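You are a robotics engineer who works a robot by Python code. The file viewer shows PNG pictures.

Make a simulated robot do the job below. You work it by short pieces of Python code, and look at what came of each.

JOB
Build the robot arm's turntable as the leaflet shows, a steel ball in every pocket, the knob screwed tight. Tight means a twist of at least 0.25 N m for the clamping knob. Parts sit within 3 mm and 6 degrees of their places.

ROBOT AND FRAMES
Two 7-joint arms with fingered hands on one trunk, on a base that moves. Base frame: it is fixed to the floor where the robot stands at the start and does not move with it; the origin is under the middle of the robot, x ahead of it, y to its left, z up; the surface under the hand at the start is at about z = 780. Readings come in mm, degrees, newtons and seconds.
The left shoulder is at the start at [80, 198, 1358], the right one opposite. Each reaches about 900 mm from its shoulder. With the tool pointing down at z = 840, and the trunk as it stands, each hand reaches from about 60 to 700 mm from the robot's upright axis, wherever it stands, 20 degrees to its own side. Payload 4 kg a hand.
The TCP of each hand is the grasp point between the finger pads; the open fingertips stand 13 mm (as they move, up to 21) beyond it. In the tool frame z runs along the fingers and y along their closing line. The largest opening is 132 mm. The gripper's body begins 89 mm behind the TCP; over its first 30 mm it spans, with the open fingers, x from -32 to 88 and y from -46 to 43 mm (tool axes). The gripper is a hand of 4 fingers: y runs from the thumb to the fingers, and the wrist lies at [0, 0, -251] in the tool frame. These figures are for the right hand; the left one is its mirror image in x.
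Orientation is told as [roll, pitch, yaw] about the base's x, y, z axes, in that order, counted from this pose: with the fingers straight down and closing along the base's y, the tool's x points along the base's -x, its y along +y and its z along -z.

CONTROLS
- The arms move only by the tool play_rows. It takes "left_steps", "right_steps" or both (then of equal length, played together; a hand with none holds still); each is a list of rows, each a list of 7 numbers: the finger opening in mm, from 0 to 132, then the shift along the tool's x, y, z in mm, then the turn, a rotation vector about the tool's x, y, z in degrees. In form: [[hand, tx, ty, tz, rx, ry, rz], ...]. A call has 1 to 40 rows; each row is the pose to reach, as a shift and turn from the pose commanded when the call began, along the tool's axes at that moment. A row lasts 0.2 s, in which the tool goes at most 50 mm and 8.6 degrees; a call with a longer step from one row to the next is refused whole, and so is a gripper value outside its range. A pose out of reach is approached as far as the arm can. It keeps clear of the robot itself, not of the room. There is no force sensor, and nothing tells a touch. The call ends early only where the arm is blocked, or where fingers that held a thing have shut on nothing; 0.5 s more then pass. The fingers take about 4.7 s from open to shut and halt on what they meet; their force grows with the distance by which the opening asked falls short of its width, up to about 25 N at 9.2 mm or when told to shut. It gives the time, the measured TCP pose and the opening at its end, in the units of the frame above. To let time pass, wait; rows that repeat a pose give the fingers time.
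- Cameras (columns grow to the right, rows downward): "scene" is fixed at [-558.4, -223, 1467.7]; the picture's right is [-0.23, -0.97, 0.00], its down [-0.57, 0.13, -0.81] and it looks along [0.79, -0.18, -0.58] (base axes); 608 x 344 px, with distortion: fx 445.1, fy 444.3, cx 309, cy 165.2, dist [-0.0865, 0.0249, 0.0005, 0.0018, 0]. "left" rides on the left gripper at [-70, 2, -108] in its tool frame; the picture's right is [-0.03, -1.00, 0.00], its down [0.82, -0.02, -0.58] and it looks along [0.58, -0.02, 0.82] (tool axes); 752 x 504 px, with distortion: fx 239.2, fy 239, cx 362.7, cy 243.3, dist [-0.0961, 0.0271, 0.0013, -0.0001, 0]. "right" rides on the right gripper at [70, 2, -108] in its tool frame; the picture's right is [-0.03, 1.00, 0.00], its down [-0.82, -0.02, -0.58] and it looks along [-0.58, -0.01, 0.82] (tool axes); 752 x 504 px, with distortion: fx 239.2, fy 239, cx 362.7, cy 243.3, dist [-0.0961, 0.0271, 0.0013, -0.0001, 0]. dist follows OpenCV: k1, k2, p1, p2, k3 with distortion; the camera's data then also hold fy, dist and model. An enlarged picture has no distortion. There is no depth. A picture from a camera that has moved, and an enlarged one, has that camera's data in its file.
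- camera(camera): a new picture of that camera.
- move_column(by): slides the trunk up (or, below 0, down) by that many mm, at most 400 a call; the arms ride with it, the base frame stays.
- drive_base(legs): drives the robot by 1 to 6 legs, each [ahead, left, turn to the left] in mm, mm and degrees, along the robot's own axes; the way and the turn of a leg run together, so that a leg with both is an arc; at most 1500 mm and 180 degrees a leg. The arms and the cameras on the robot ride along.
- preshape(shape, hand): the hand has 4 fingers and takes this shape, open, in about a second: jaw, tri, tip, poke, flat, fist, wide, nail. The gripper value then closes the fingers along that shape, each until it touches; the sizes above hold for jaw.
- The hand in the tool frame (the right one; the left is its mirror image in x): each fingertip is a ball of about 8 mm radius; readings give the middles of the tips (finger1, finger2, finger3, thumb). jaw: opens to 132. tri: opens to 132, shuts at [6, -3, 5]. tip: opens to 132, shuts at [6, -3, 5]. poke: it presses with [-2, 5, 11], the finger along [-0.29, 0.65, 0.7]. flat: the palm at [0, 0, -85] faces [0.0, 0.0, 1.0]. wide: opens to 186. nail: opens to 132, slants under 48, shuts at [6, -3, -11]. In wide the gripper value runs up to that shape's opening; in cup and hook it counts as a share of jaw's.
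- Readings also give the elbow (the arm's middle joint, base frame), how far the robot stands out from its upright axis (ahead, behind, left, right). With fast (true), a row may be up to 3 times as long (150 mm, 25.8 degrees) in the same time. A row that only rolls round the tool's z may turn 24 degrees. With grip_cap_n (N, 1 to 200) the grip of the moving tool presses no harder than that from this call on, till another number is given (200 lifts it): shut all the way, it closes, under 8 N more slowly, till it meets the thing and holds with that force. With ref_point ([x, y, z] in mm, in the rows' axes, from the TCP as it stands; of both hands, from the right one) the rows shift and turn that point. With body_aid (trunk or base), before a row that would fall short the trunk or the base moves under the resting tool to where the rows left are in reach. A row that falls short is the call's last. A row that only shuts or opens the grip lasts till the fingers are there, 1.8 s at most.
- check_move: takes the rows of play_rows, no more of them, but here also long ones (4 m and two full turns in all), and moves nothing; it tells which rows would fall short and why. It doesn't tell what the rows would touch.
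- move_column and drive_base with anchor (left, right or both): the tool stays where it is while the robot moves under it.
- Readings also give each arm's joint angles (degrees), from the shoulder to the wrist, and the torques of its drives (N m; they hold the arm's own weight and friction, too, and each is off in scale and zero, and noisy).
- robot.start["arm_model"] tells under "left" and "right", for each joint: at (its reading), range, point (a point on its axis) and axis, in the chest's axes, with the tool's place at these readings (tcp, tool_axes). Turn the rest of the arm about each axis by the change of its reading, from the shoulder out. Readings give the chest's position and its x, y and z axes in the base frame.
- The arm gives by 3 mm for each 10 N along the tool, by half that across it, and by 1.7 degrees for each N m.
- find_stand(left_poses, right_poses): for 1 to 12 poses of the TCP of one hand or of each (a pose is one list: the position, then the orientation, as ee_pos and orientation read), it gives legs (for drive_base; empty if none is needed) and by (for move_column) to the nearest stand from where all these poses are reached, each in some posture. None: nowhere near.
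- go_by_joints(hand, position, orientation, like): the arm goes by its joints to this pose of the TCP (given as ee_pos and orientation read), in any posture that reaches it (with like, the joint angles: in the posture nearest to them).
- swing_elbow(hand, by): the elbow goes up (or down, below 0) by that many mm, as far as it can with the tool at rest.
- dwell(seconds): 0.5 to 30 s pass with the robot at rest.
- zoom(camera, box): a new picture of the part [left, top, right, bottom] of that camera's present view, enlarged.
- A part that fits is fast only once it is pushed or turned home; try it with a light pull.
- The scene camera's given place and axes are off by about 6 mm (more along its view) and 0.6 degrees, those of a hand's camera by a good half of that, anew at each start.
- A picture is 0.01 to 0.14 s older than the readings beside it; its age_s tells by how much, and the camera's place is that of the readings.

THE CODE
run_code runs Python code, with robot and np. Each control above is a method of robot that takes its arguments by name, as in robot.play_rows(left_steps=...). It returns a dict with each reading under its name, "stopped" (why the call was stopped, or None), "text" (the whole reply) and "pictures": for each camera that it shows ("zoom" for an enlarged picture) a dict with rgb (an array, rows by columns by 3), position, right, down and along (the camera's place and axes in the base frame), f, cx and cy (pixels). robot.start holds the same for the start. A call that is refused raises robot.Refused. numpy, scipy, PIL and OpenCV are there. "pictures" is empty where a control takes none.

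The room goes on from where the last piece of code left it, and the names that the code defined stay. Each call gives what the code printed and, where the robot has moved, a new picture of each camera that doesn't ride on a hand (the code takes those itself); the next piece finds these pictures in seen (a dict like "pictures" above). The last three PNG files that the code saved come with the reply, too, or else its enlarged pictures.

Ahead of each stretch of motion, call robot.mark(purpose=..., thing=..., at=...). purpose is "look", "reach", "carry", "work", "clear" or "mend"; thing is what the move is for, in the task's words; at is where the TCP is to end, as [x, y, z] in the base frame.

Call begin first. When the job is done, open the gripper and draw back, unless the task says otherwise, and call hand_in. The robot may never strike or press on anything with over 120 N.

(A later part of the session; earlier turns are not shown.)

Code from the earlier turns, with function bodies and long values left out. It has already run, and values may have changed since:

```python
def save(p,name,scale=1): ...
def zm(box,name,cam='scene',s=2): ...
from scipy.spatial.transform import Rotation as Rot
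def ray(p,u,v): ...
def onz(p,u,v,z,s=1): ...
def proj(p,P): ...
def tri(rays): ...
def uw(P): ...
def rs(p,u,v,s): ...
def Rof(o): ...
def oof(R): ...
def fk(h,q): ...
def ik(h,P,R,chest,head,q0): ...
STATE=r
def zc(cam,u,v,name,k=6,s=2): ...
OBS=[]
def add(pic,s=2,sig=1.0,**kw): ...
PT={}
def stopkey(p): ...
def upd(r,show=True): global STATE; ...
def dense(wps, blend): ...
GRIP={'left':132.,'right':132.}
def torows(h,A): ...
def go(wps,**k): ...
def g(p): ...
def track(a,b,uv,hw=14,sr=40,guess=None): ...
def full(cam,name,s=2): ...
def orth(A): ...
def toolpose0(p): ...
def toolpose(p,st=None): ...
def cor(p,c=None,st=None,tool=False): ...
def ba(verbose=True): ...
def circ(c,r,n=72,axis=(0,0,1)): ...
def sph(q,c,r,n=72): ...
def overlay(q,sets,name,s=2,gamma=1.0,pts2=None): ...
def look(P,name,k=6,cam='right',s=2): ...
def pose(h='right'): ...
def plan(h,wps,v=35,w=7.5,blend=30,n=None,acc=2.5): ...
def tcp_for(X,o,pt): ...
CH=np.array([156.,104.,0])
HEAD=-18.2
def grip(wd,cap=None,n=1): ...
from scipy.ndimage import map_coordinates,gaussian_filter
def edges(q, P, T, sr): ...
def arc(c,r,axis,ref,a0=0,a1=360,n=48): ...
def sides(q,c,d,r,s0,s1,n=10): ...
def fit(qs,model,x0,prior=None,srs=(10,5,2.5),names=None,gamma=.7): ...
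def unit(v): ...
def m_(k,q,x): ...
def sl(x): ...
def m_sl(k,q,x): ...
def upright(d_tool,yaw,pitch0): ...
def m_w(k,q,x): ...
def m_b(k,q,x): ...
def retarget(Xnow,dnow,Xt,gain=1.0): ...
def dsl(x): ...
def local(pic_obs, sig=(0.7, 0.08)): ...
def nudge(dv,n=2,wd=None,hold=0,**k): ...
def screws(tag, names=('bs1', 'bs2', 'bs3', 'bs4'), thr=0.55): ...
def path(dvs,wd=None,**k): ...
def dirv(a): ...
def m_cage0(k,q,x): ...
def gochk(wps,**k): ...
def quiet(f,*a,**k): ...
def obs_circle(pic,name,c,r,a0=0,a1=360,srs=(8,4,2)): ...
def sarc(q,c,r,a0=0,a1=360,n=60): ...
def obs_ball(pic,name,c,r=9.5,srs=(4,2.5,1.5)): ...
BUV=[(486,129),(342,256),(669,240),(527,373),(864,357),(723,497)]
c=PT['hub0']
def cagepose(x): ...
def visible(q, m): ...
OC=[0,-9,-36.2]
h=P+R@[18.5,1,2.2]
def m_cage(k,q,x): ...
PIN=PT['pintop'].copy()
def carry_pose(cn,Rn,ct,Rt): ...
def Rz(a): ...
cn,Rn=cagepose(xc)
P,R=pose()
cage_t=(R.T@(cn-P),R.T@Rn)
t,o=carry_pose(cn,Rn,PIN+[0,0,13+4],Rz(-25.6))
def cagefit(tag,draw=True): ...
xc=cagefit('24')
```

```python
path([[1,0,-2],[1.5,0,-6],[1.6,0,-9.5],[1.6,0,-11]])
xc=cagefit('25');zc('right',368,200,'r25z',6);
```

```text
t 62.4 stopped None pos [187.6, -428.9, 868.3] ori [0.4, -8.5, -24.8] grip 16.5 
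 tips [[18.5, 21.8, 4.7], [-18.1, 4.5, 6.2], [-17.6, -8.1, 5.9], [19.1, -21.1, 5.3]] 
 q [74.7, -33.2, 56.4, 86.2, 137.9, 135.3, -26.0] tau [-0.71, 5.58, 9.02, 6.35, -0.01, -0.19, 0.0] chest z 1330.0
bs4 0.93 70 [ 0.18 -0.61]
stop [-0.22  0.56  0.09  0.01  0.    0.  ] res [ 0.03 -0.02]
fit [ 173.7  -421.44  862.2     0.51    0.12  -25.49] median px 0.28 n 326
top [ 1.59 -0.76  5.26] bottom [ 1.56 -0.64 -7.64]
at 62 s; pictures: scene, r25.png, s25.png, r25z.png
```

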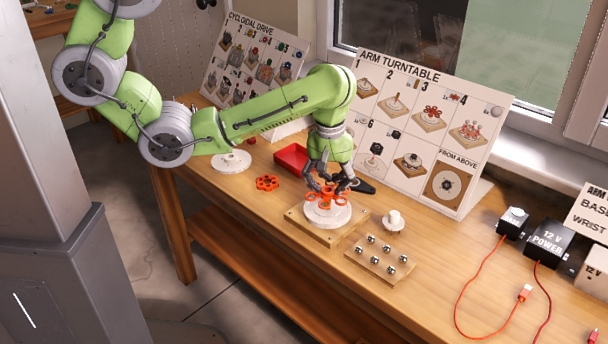

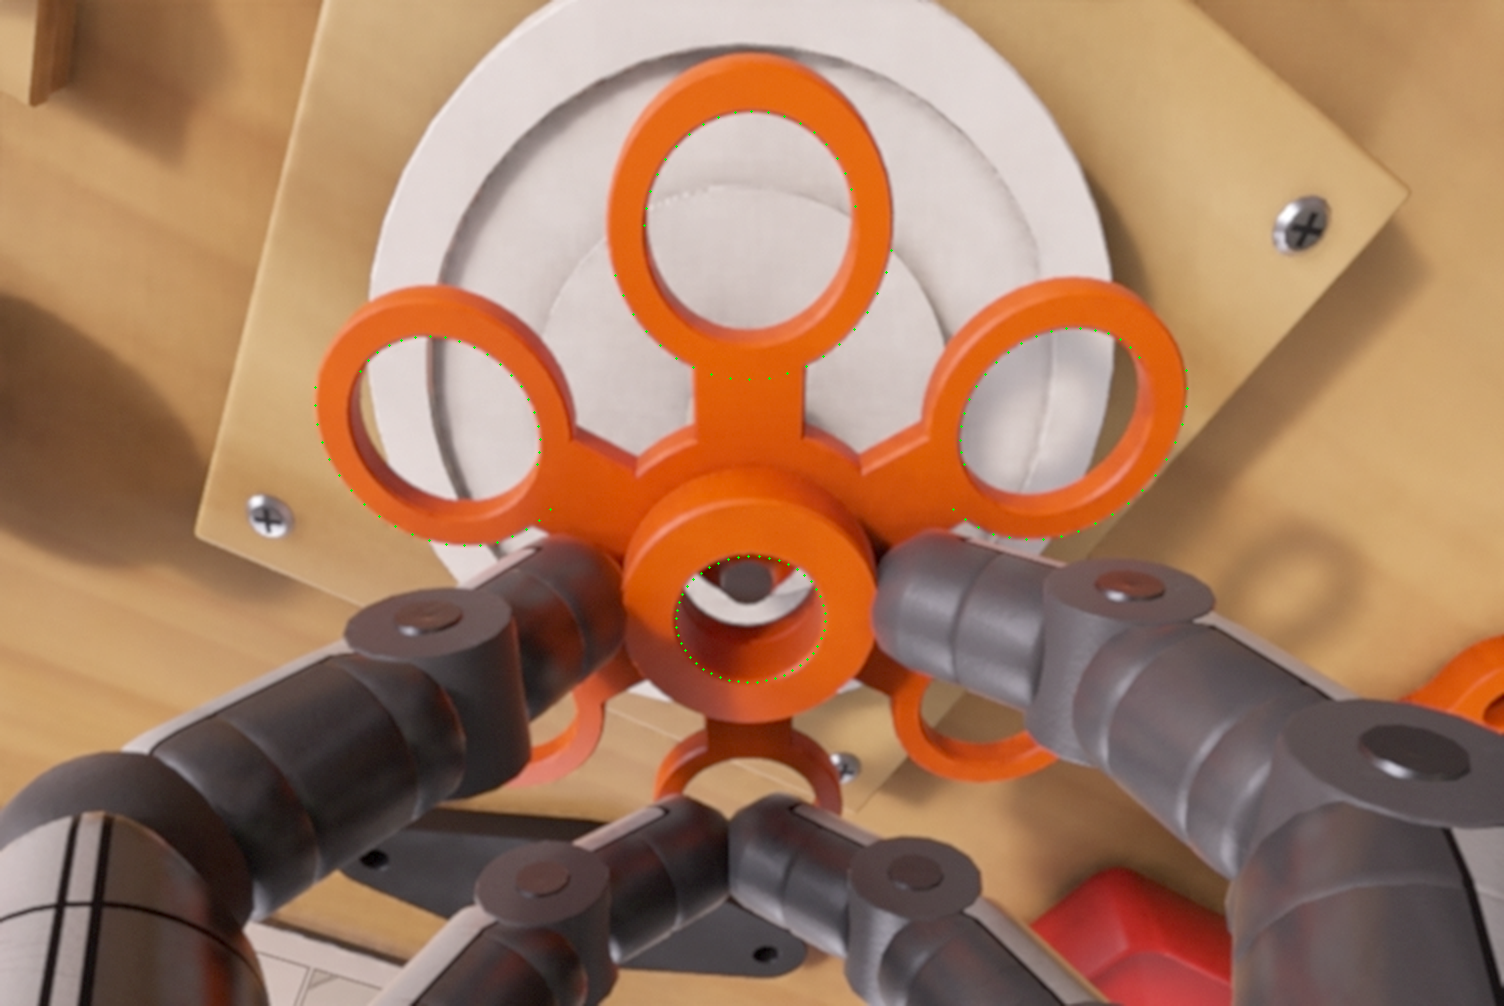

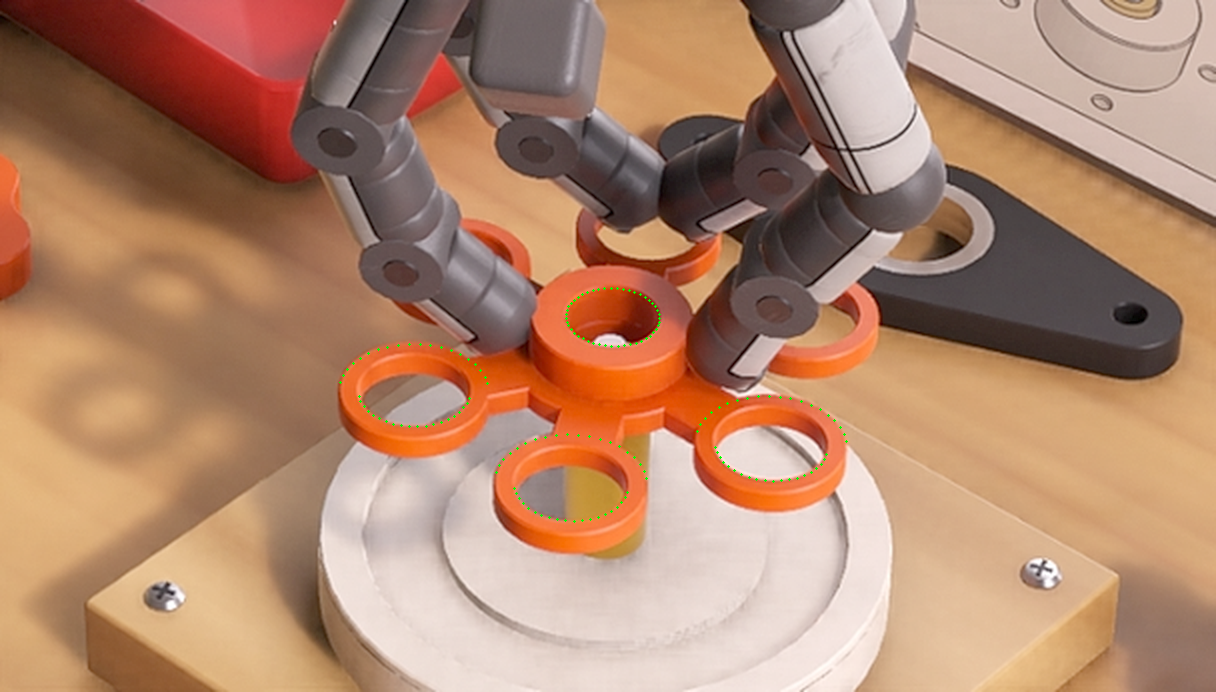

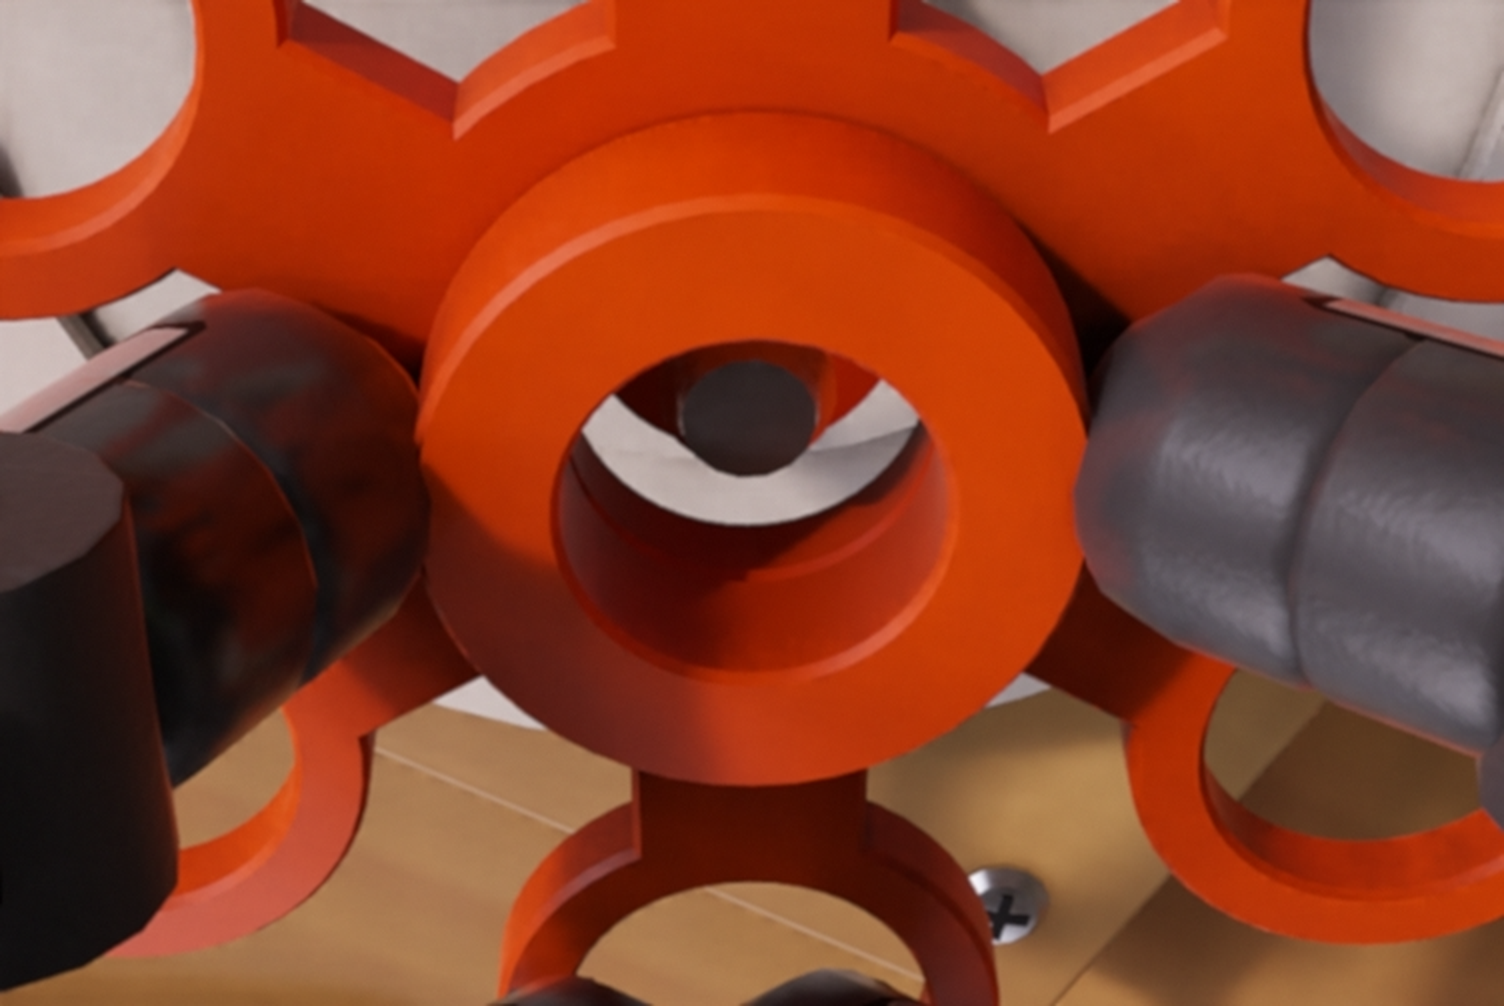

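```python
path([[-1.4,.6,-.3],[-1.4,.6,-1],[-1.4,.6,-2.2],[-1.4,.6,-4],[-1.4,.6,-6],[-1.4,.6,-8]])
xc=cagefit('26',False);zc('right',368,200,'r26z',6);P,R=pose();print(R.T@(xc[:3]-P),cage_t[0])
```

```text
t 63.8 stopped None pos [186.7, -427.7, 861.0] ori [0.4, -8.6, -24.9] grip 16.5 
 tips [[18.5, 21.8, 4.7], [-18.1, 4.5, 6.2], [-17.6, -8.1, 5.9], [19.1, -21.1, 5.3]] 
 q [74.9, -32.8, 54.9, 86.3, 139.1, 133.5, -25.1] tau [-0.34, 5.6, 9.04, 6.46, -0.05, -0.19, -0.04] chest z 1330.0
bs4 0.94 70 [1.08 0.03]
stop [-0.85  0.12 -0.37 -0.01  0.01  0.02] res [-0.02 -0.05]
fit [ 172.55 -421.23  854.76    0.5     0.54  -25.71] median px 0.35 n 323
top [ 0.43 -0.55 -2.18] bottom [  0.31  -0.43 -15.08]
[16.61  0.71  3.5 ] [16.62  0.89  3.36]
at 64 s; pictures: scene, r26.png, s26.png, r26z.png
```

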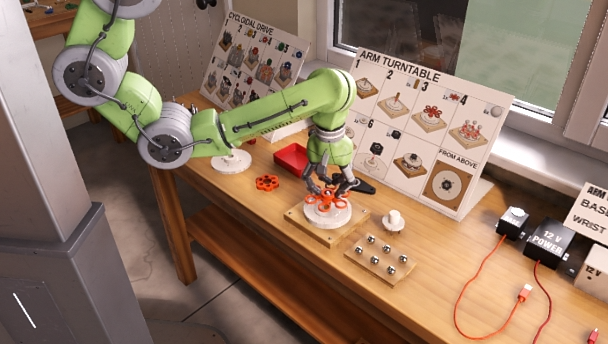

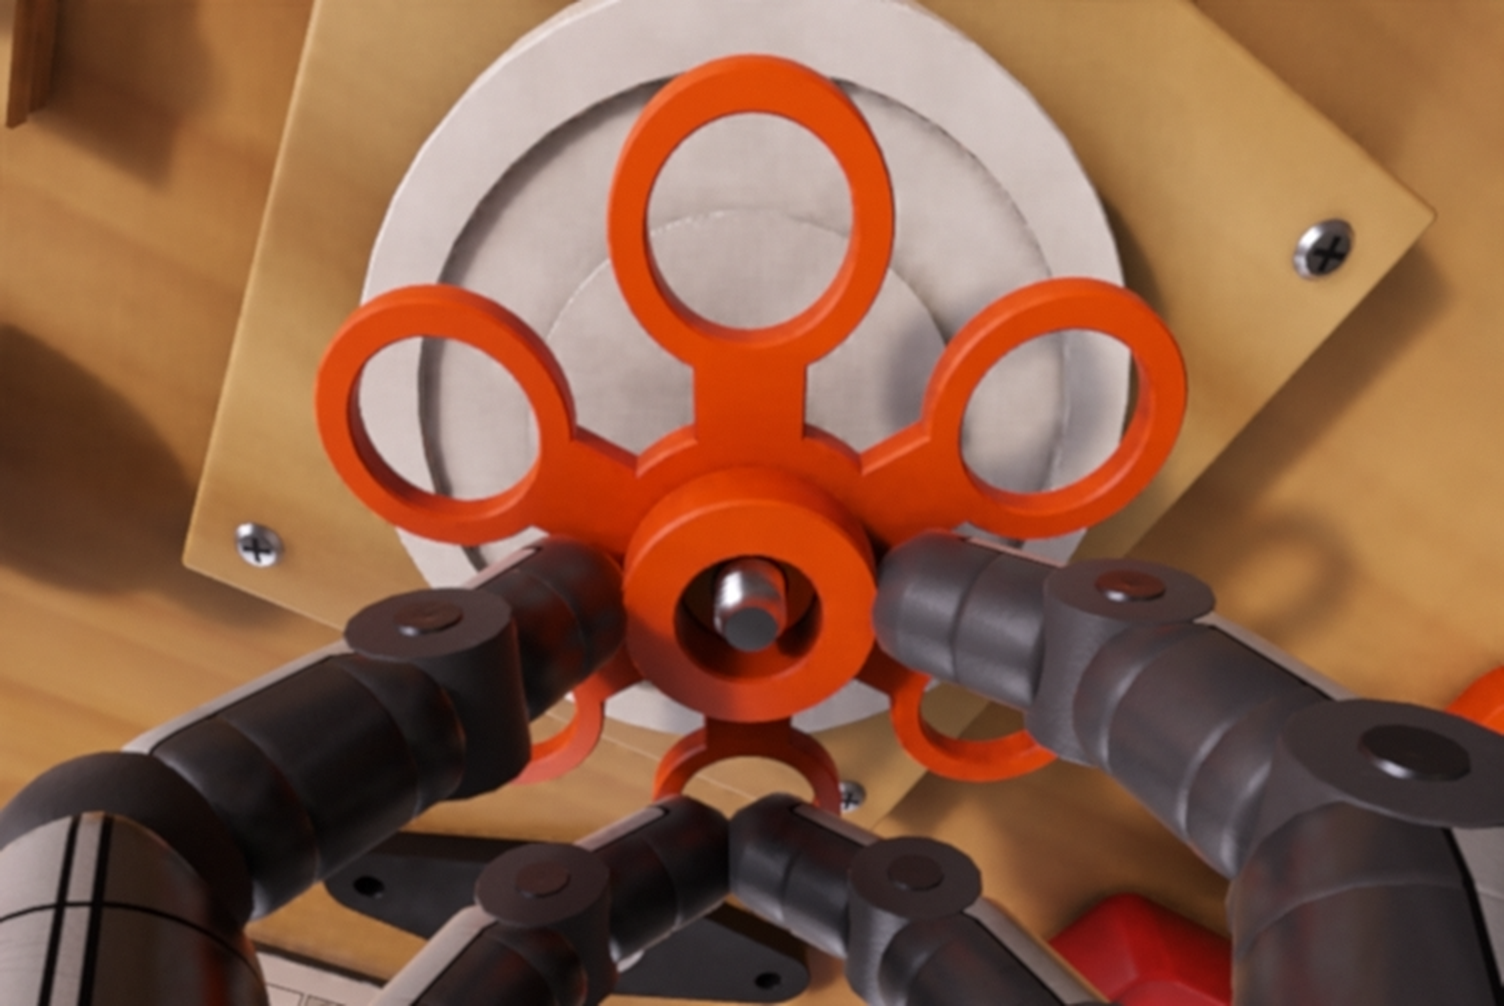

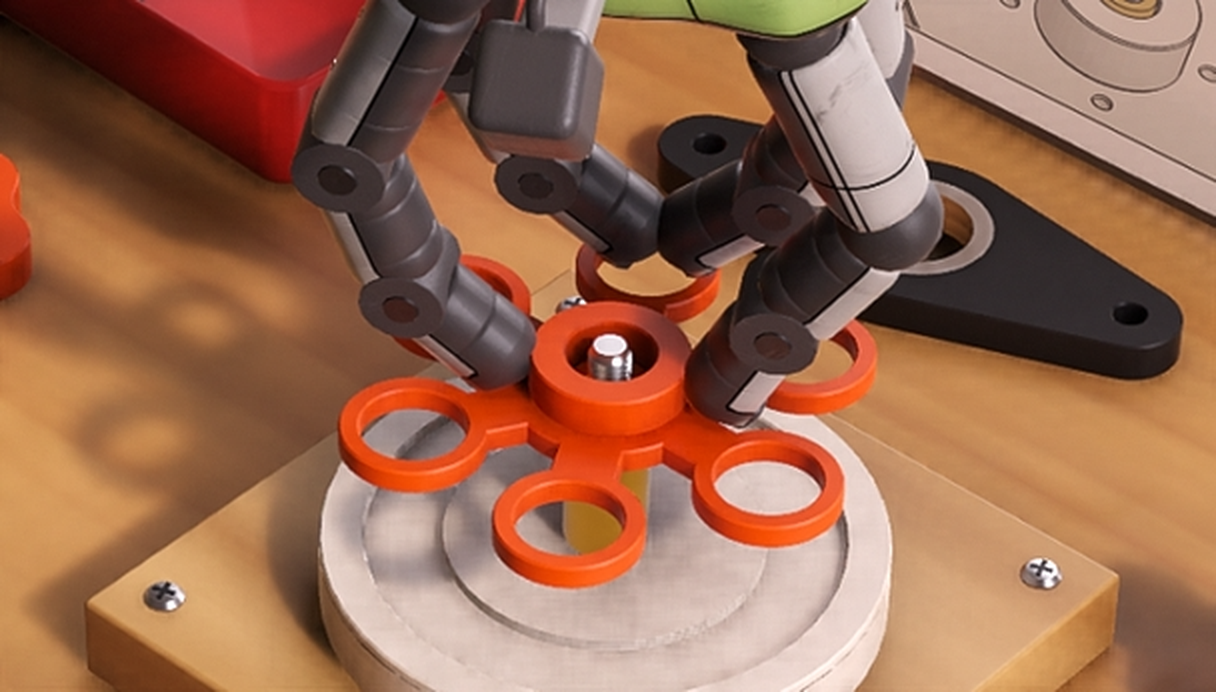

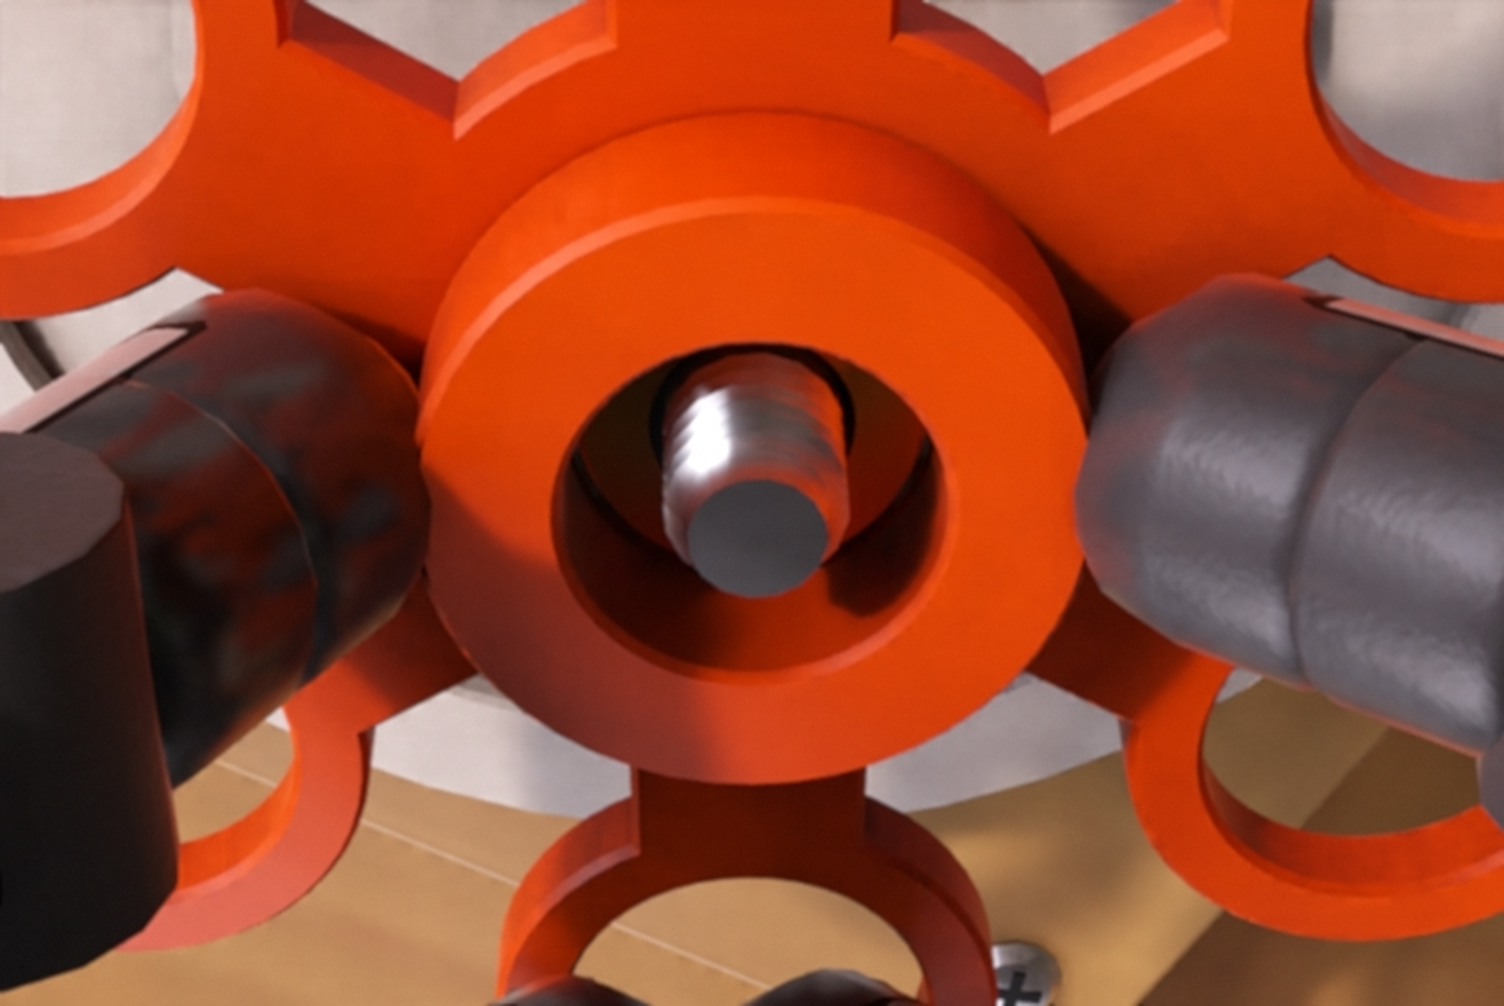

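```python
path([[-.2,.2,-3],[-.3,.3,-8],[-.3,.3,-15],[-.3,.3,-22],[-.3,.3,-27],[-.3,.3,-29.5]])
robot.mark(purpose='clear',thing='ball cage',at=STATE['right_ee_pos'])
grip(38)
xc=cagefit('27',False)
for i,uv in enumerate(BUV): print(onz(cor('s17b'),*[o_[2:4] for o_ in OBS if o_[0]=='s17b' and o_[1]=='b%d'%(i+1)][0],798.66))
zc('scene',385,240,'s27b',4);
```

```text
t 65.4 stopped None pos [185.2, -428.8, 831.3] ori [0.4, -8.6, -24.9] grip 16.2 
 tips [[18.5, 21.8, 4.7], [-18.1, 4.5, 6.2], [-17.6, -8.1, 5.9], [19.1, -21.1, 5.3]] 
 q [75.0, -30.6, 49.5, 85.5, 143.3, 126.9, -21.5] tau [-0.26, 5.68, 8.58, 6.33, -0.09, -0.2, 0.01] chest z 1330.0
t 66.9 stopped None pos [185.1, -428.8, 831.5] ori [0.4, -8.5, -24.9] grip 38.4 
 tips [[17.0, 28.2, 5.2], [-18.0, 27.3, 4.6], [-18.2, -26.6, 4.6], [18.6, -27.3, 5.3]] 
 q [75.0, -30.6, 49.6, 85.5, 143.3, 126.9, -21.5] tau [-0.31, 5.29, 8.69, 6.03, -0.11, -0.16, -0.06] chest z 1330.0
bs1 0.79 70 [-0.34  0.13]
bs4 0.92 70 [-0.12  0.16]
stop [ 0.18 -0.15  0.06 -0.03 -0.02  0.05] res [ 0.12  0.12 -0.09 -0.07]
fit [ 171.71 -421.81  825.09    0.12    0.24  -25.52] median px 0.26 n 310
top [ -0.41  -1.13 -31.85] bottom [ -0.46  -1.11 -44.75]
[  66.6  -488.11  798.66]
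[  42.71 -453.42  798.66]
[  33.82 -510.5   798.66]
[  10.09 -475.86  798.66]
[   0.82 -533.07  798.66]
[ -22.92 -498.49  798.66]
at 67 s; pictures: scene, r27.png, s27.png, s27b.png
```

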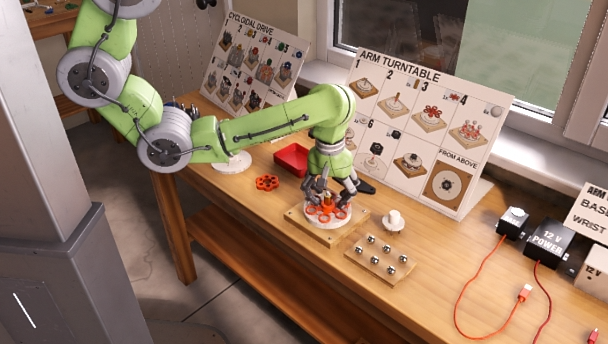

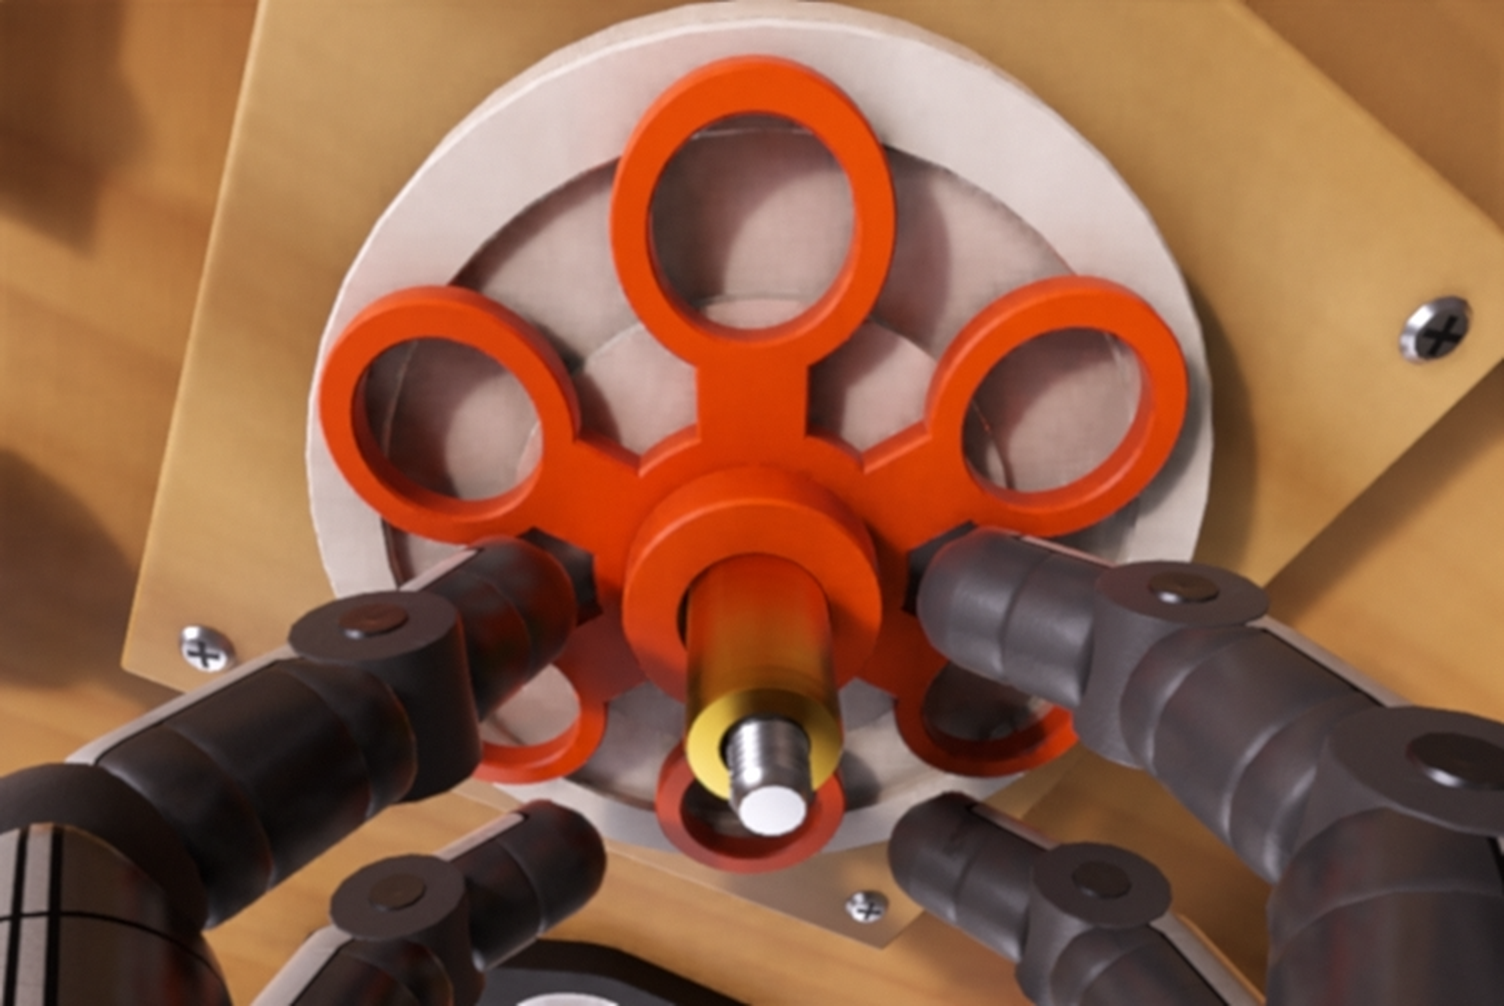

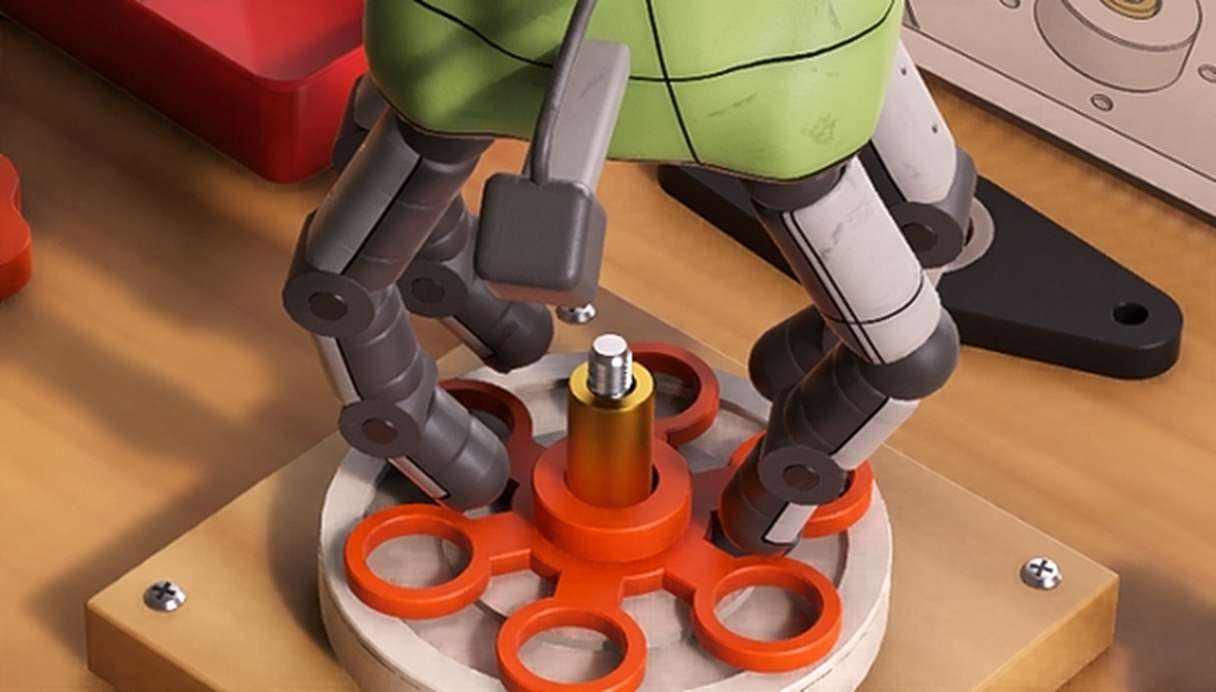

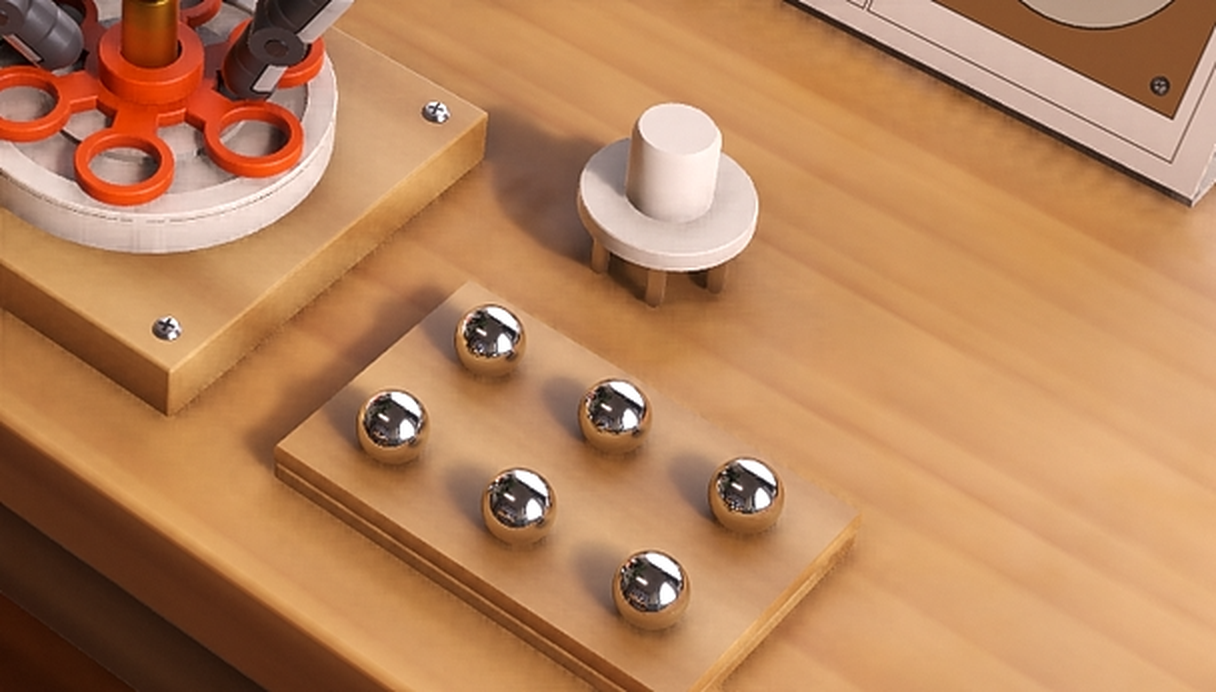

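```python
BALL={'b1':[66.7,-488.0],'b2':[42.8,-453.4],'b3':[33.8,-510.5],'b4':[10.1,-475.9],'b5':[0.8,-533.1],'b6':[-22.9,-498.5]}
BALL={k:np.array(v+[798.66]) for k,v in BALL.items()}
CAGE=np.array([171.8,-421.6,-25.5])
def pocket(a): a=CAGE[2]+60*round((a-CAGE[2])/60);return np.array([CAGE[0],CAGE[1],819.3])+38.05*dirv(a)
X,e=tri([rs(cor('s27b'),678,128,2),rs(cor('r13a'),139,148,2),rs(cor('r14a'),123,141,2)]);print('white top',X,e);WH=X
def hand_spheres(w):
    out=[]
    for x in(18,-18):
        for sg in(1,-1):
            y=max(w,19 )/2+8 if w>0 else None
            for yy in([w/2+8] if w>0 else [17,7]):
                pts=np.array([[x,yy,5,8],[x,yy+17,-11,9.5],[x,max(yy+27,48),-42,10.5],[x,38,-85,11]]);pts[:,1]*=sg
                for a,b in zip(pts[:-1],pts[1:]): out+=[a+(b-a)*t for t in(0,.25,.5,.75)]
    out+=[[70,0,-105,20],[0,0,-120,40]]
    return np.array(out,float)
def cyl(S,c,r,top):
    a=np.hypot(S[:,0]-c[0],S[:,1]-c[1])-r;b=S[:,2]-top
    return np.where((a>0)&(b>0),np.hypot(a,b),np.maximum(a,b))-S[:,3]
def clear(A,balls,held=None):
    res={}
    A=np.array(A);A=np.vstack([a+(b-a)*t for a,b in zip(A[:-1],A[1:]) for t in(0,.33,.66)]+[A[-1]])
    for a in A:
        S=hand_spheres(a[6])
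        if held is not None: S=np.vstack([S,[*held,9.5]])
        S[:,:3]=S[:,:3]@Rof(a[3:6]).T+a[:3]
        d={'sleeve':cyl(S,PIN,8,848),'pin':cyl(S,PIN,4,857),'hub':cyl(S,PIN,15,825.2),'white':np.minimum(cyl(S,WH,11,WH[2]),cyl(S,WH,22,803))}
        for k,b in balls.items(): d[k]=np.linalg.norm(S[:,:3]-b,axis=1)-S[:,3]-9.5
        for k in d: res[k]=min(res.get(k,99),d[k].min())
    return {k:round(float(v),1) for k,v in res.items() if v<14}
def traj(a0,wps,v=32,w=7.8,blend=30,acc=4.):
    a0=list(a0);a0[5]+=360*round((wps[0][5]-a0[5])/360)
    D=dense([a0]+[list(x) for x in wps],blend)
    ds=np.maximum(np.linalg.norm(np.diff(D[:,:3],axis=0),axis=1)/v,np.linalg.norm(np.diff(D[:,3:6],axis=0),axis=1)/w)+1e-9;s=np.r_[0,np.cumsum(ds)]
    def prof(n):
        k=np.arange(n)+.5;t0=np.minimum(1,(k+.3)/(acc*.75));t=np.minimum(1,(n-k+.1)/acc);return np.minimum(t0*t0*(3-2*t0),t*t*(3-2*t))
    n=1
    while prof(n).sum()<s[-1]: n+=1
    ss=np.cumsum(prof(n));ss*=s[-1]/ss[-1]
    return np.stack([np.interp(ss,s,D[:,j]) for j in range(7)],1)
P,R=pose();CMD=[P.copy(),R.copy()]
def cur(): return np.r_[CMD[0],oof(CMD[1]),GRIP['right']]
def rows_of(A):
    P,R=CMD;return [[float(a[6])]+(R.T@(np.array(a[:3])-P)).tolist()+np.degrees(Rot.from_matrix(R.T@Rof(a[3:6])).as_rotvec()).tolist() for a in A]
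def run(A,gain=.3,check=True,**k):
    rows=rows_of(A)
    if check:
        ck=robot.check_move(right_steps=rows)['text']
        if not ck.startswith('every'): print(ck);raise RuntimeError('reach')
    r=robot.play_rows(right_steps=rows,**k);GRIP['right']=rows[-1][0];upd(r)
    P,R=pose();Pt=np.array(A[-1][:3],float);Rt=Rof(A[-1][3:6]);print(len(rows),'rows; err',P-Pt,np.degrees(Rot.from_matrix(R@Rt.T).as_rotvec()))
    if r['stopped']: CMD[:]=[P,R];raise RuntimeError(r['stopped'])
    CMD[:]=[Pt+gain*(P-Pt),orth(Rt+gain*(R-Rt))];return r
JOBS=[('b1',1,-10.6,34.5,25),('b3',1,-10.6,-25.5,-23),('b6',-1,-10.6,154.5,-25),('b2',-1,-100.6,94.5,-86),('b5',1,-90,-85.5,-86),('b4',1,-115,-145.5,-145)]
PITCH=15
def wp(X,pair,yaw,w,pt=None):
    o=[0,-PITCH*pair,yaw];return [*tcp_for(X,o,[18*pair,0,5] if pt is None else pt),*o,w]
def up(a,dz,w=None): a=list(a);a[2]+=dz;a[6]=a[6] if w is None else w;return a
def to_ball(a0,j,lift,over=48):
    b,pair,yp,pa,yq=j;g_=wp(BALL[b]+[0,0,1.6],pair,yp,29)
    return traj(a0,[up(a0,lift),up(g_,over),g_],blend=[lift*.55,over*.6])
def to_pocket(a0,j,lift,over,pt=None):
    b,pair,yp,pa,yq=j;g_=wp(pocket(pa)+[0,0,4.7],pair,yq,0,[18*pair,0,6.5] if pt is None else pt)
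    return traj(a0,[up(a0,lift),up(g_,over),g_],blend=[lift*.6,over*.6],v=28)
H=[(55,60,75,58),(55,70,55,35),(50,60,50,30),(30,48,55,35),(50,65,50,30),(35,48,50,30)]
a=cur();balls=dict(BALL);qn=np.array(STATE['right_joint angles'])
for j,h in zip(JOBS,H):
    A=to_ball(a,j,*h[:2]);print(j,len(A),clear([a]+list(A),balls));a=A[-1].copy();a[6]=0;balls.pop(j[0]);qn,e,_=ik('right',a[:3],Rof(a[3:6]),CH+[0,0,1330],HEAD,qn);print('    ',qn.round(0),round(e,1))
    A=to_pocket(a,j,*h[2:]);print('   carry',len(A),clear([a]+list(A),balls,[18*j[1],0,6.5]));a=A[-1].copy();a[6]=27;balls['p'+j[0]]=pocket(j[3]);qn,e,_=ik('right',a[:3],Rof(a[3:6]),CH+[0,0,1330],HEAD,qn);print('    ',qn.round(0),round(e,1))
```

```text
white top [ 104.47 -552.21  828.13] [np.float64(0.19883988671941022), np.float64(0.09788548550991172), np.float64(0.12553240848414435)]
('b1', 1, -10.6, 34.5, 25) 10 {'sleeve': 8.0, 'pin': 8.2, 'hub': 1.8, 'white': 4.2, 'b1': 5.1, 'b2': 11.1, 'b3': 9.6}
     [ 94. -10.  44.  64. 151. 125. -53.] 0.0
   carry 13 {'pin': 12.5, 'hub': 12.8, 'white': 7.4, 'b2': 11.2, 'b3': 9.6}
     [ 74. -34.  59.  76. 142. 137. -75.] 0.0
('b3', 1, -10.6, -25.5, -23) 13 {'white': 13.7, 'b2': 6.1, 'b3': 5.1, 'b4': 10.9, 'b5': 9.7, 'pb1': 4.9}
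     [ 97.  -2.  42.  57. 152. 124. -55.] 0.0
   carry 13 {'sleeve': 6.3, 'pin': 2.5, 'hub': 13.7, 'b2': 10.4, 'b4': 11.0, 'b5': 9.7, 'pb1': 3.9}
     [ 73. -27.  44.  88. 151. 124. -18.] 0.0
('b6', -1, -10.6, 154.5, -25) 15 {'pin': 9.5, 'b4': 9.7, 'b5': 10.9, 'b6': 5.1, 'pb1': 2.6, 'pb3': 4.9}
     [ 92.  -4.  41.  60. 126. 116. -49.] 0.0
   carry 13 {'hub': 13.5, 'b4': 9.7, 'b5': 11.0}
     [ 69. -30.  54.  80. 111. 141. -31.] 0.0
('b2', -1, -100.6, 94.5, -86) 15 {'b2': 5.1, 'b4': 9.6, 'pb6': 4.9}
     [ 91.  -3.  35.  67. 115. 151.  18.] 0.0
   carry 11 {'sleeve': 13.0, 'pin': 9.4, 'hub': 12.7, 'b4': 9.5, 'pb1': 4.5, 'pb6': 4.8}
     [ 71. -29.  54.  78. 107. 162.  14.] 0.0
('b5', 1, -90, -85.5, -86) 14 {'pin': 11.5, 'b5': 5.1, 'pb1': 3.4, 'pb6': 3.8, 'pb2': 4.9}
     [ 96.  -3.  33.  70. 153. 104.  34.] 0.0
   carry 13 {'pb3': 4.8}
     [ 71. -26.  39.  93. 144. 112.  50.] 0.0
('b4', 1, -115, -145.5, -145) 11 {'b4': 5.1, 'pb3': 3.8, 'pb5': 4.9}
     [ 95. -15.  34.  83. 146. 106.  58.] 0.0
   carry 10 {'pb6': 4.8, 'pb5': 4.5}
     [ 70. -23.  36.  95. 125. 123. 102.] 0.0
at 67 s; pictures: none, as the robot has not moved
```

```python
H[1]=(55,70,70,55)
def ballfit(tag,pair,guess=None,z=None,srs=(14,7,3,2)):
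    # ball centre in the tool frame; with z (its known height) the depth comes from that, else from its size
    zc('right',368,195 if pair>0 else 250,tag,5);q=cor(tag,tool=True);P,R=toolpose(tag)
    x0=np.array([18*pair,0,6.5]) if guess is None else np.array(guess)
    best=None;sm=gaussian_filter(np.sqrt(q['rgb'].astype(float)+4),(1,1,0));gx=np.gradient(sm,axis=1);gy=np.gradient(sm,axis=0)
    Pp,T=sarc(q,x0,9.45,0,354,60);uv=proj(q,Pp);c0=proj(q,x0)[0];nr=(uv-c0)/np.linalg.norm(uv-c0,axis=1)[:,None]
    s=np.arange(-44,45,1.);DU,DV=np.meshgrid(s,s);sc=0
    for (u,v),n_ in zip(uv,nr):
        ii=np.clip(np.round(v+DV).astype(int),0,sm.shape[0]-1);jj=np.clip(np.round(u+DU).astype(int),0,sm.shape[1]-1)
        gn=np.linalg.norm(gx[ii,jj]*n_[0]+gy[ii,jj]*n_[1],axis=-1);gt=np.linalg.norm(-gx[ii,jj]*n_[1]+gy[ii,jj]*n_[0],axis=-1)
        sc=sc+np.clip(gn-2*gt,0,.2)
    j,i=np.unravel_index(sc.argmax(),sc.shape);o_,d_=ray(q,c0[0]+s[i],c0[1]+s[j]);x1=o_+d_*np.linalg.norm(x0-o_)
    x=fit([q],lambda k,q,x:[sarc(q,x,9.45)],x1,prior=[3,3,3],srs=(3,2),names=[tag+'.png'])
    if z is not None:
        o_=P+R@q['position'];d_=R@(x-q['position']);Xw=o_+d_*(z-o_[2])/d_[2];print('by height',R.T@(Xw-P),'world',Xw);return R.T@(Xw-P)
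    return x
def reach_ball(i):
    j=JOBS[i];A=to_ball(cur(),j,*H[i][:2]);robot.mark(purpose='reach',thing='steel ball',at=A[-1][:3].tolist());run(A)
    P,R=pose();x=ballfit('rb%da'%i,j[1],R.T@(BALL[j[0]]-P),798.66);off=R@(x-[18*j[1],0,5]);print('ball - pinch (world)',off);return off
off=reach_ball(0)
```

```text
t 69.4 stopped None pos [81.2, -488.6, 811.6] ori [-0.1, -14.5, -10.6] grip 28.9 
 tips [[18.2, 22.4, 5.1], [-18.8, 23.0, 4.6], [-18.1, -21.9, 5.0], [18.2, -22.8, 4.4]] 
 q [93.7, -11.8, 46.7, 62.9, 150.7, 125.0, -52.9] tau [-1.13, 8.65, 8.51, 4.66, -0.05, -0.24, -0.04] chest z 1330.1
10 rows; err [-0.86  1.85  1.92] [0.02 0.52 0.07]
fit [17.77 -1.28  8.59] median px 0.24 n 60
by height [17.64 -1.28  8.88] world [  66.81 -487.67  798.66]
ball - pinch (world) [ 1.06 -1.5  -3.67]
at 69 s; pictures: scene, rb0a.png
```

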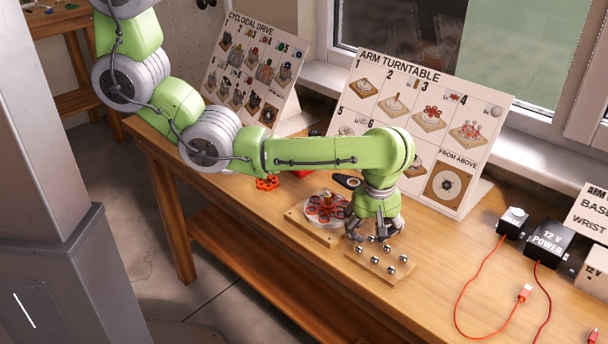

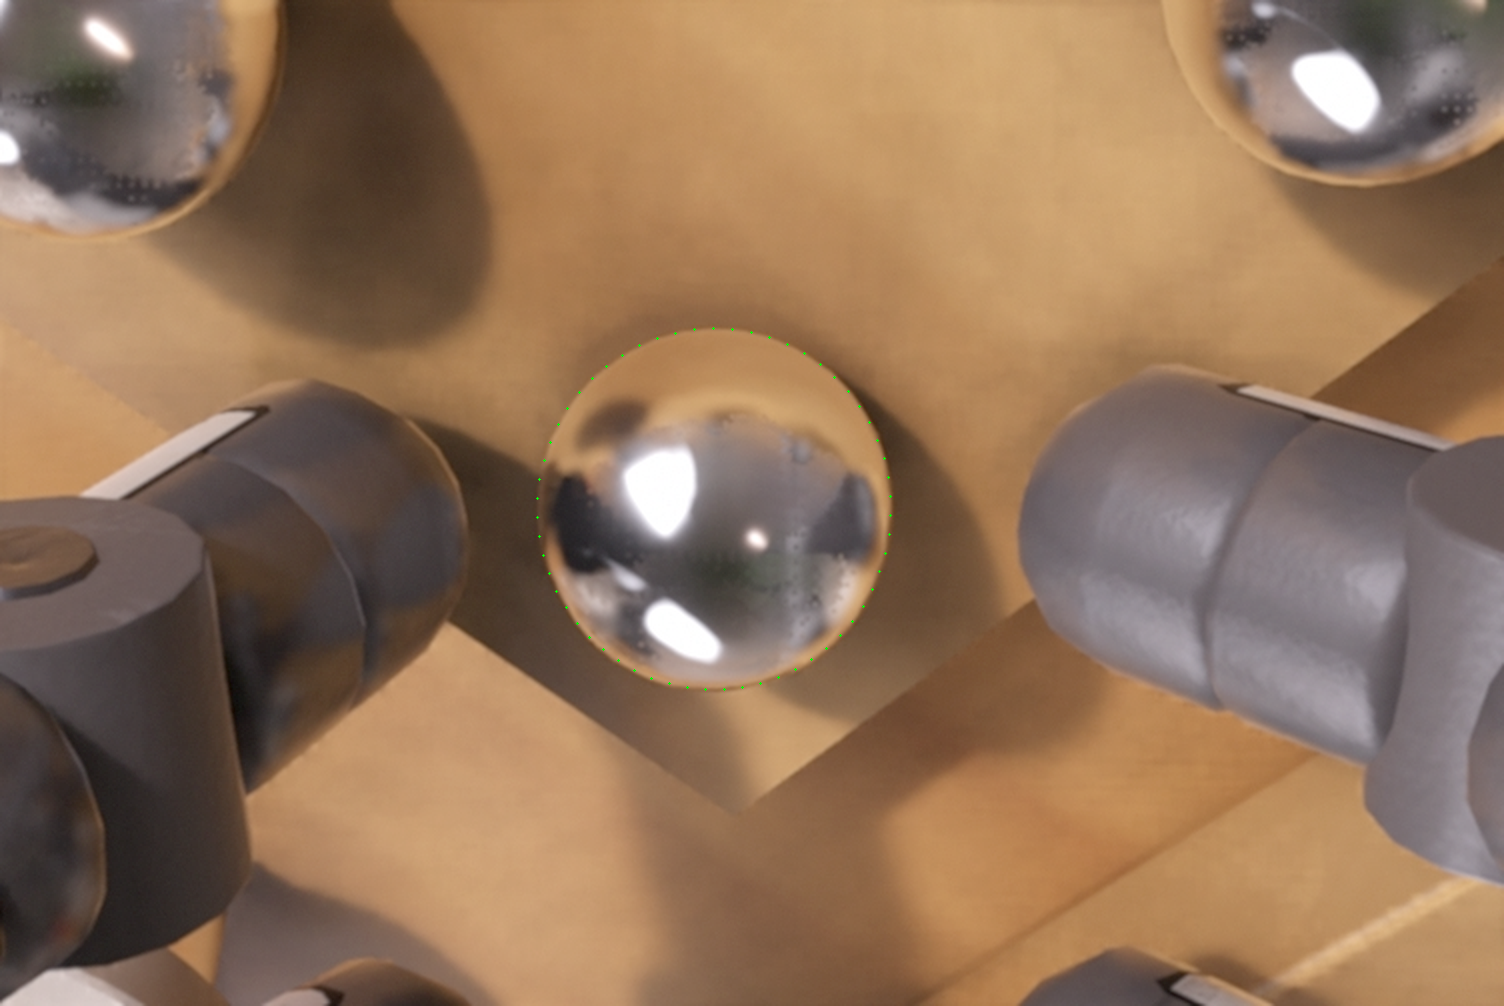

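```python
def close_ball(i,cap=5):
    grip(0,cap);j=JOBS[i];P,R=pose();x=ballfit('rb%db'%i,j[1],R.T@(BALL[j[0]]-P),798.66)
    tp=np.array(STATE['right_fingertips']);m=(tp[0]+tp[3])/2 if j[1]>0 else (tp[1]+tp[2])/2;print('ball - tips (tool)',x-m);return x
xb_=close_ball(0);look(BALL['b1'],'sb',6,'scene');
```

```text
t 71.3 stopped None pos [81.0, -490.3, 811.7] ori [-0.2, -14.6, -10.3] grip 9.3 
 tips [[17.7, 14.7, 4.4], [-17.8, 5.3, 4.5], [-18.0, -6.2, 4.7], [18.3, -15.3, 4.6]] 
 q [93.9, -11.8, 46.7, 62.9, 150.9, 124.9, -53.2] tau [-0.73, 6.43, 8.18, 4.73, -0.14, 0.24, -0.01] chest z 1330.0
fit [17.58 -0.5   8.1 ] median px 0.22 n 48
by height [16.93 -0.5   9.59] world [  68.07 -488.46  798.66]
ball - tips (tool) [-1.07 -0.2   5.09]
at 71 s; pictures: scene, rb0b.png, sb.png
```

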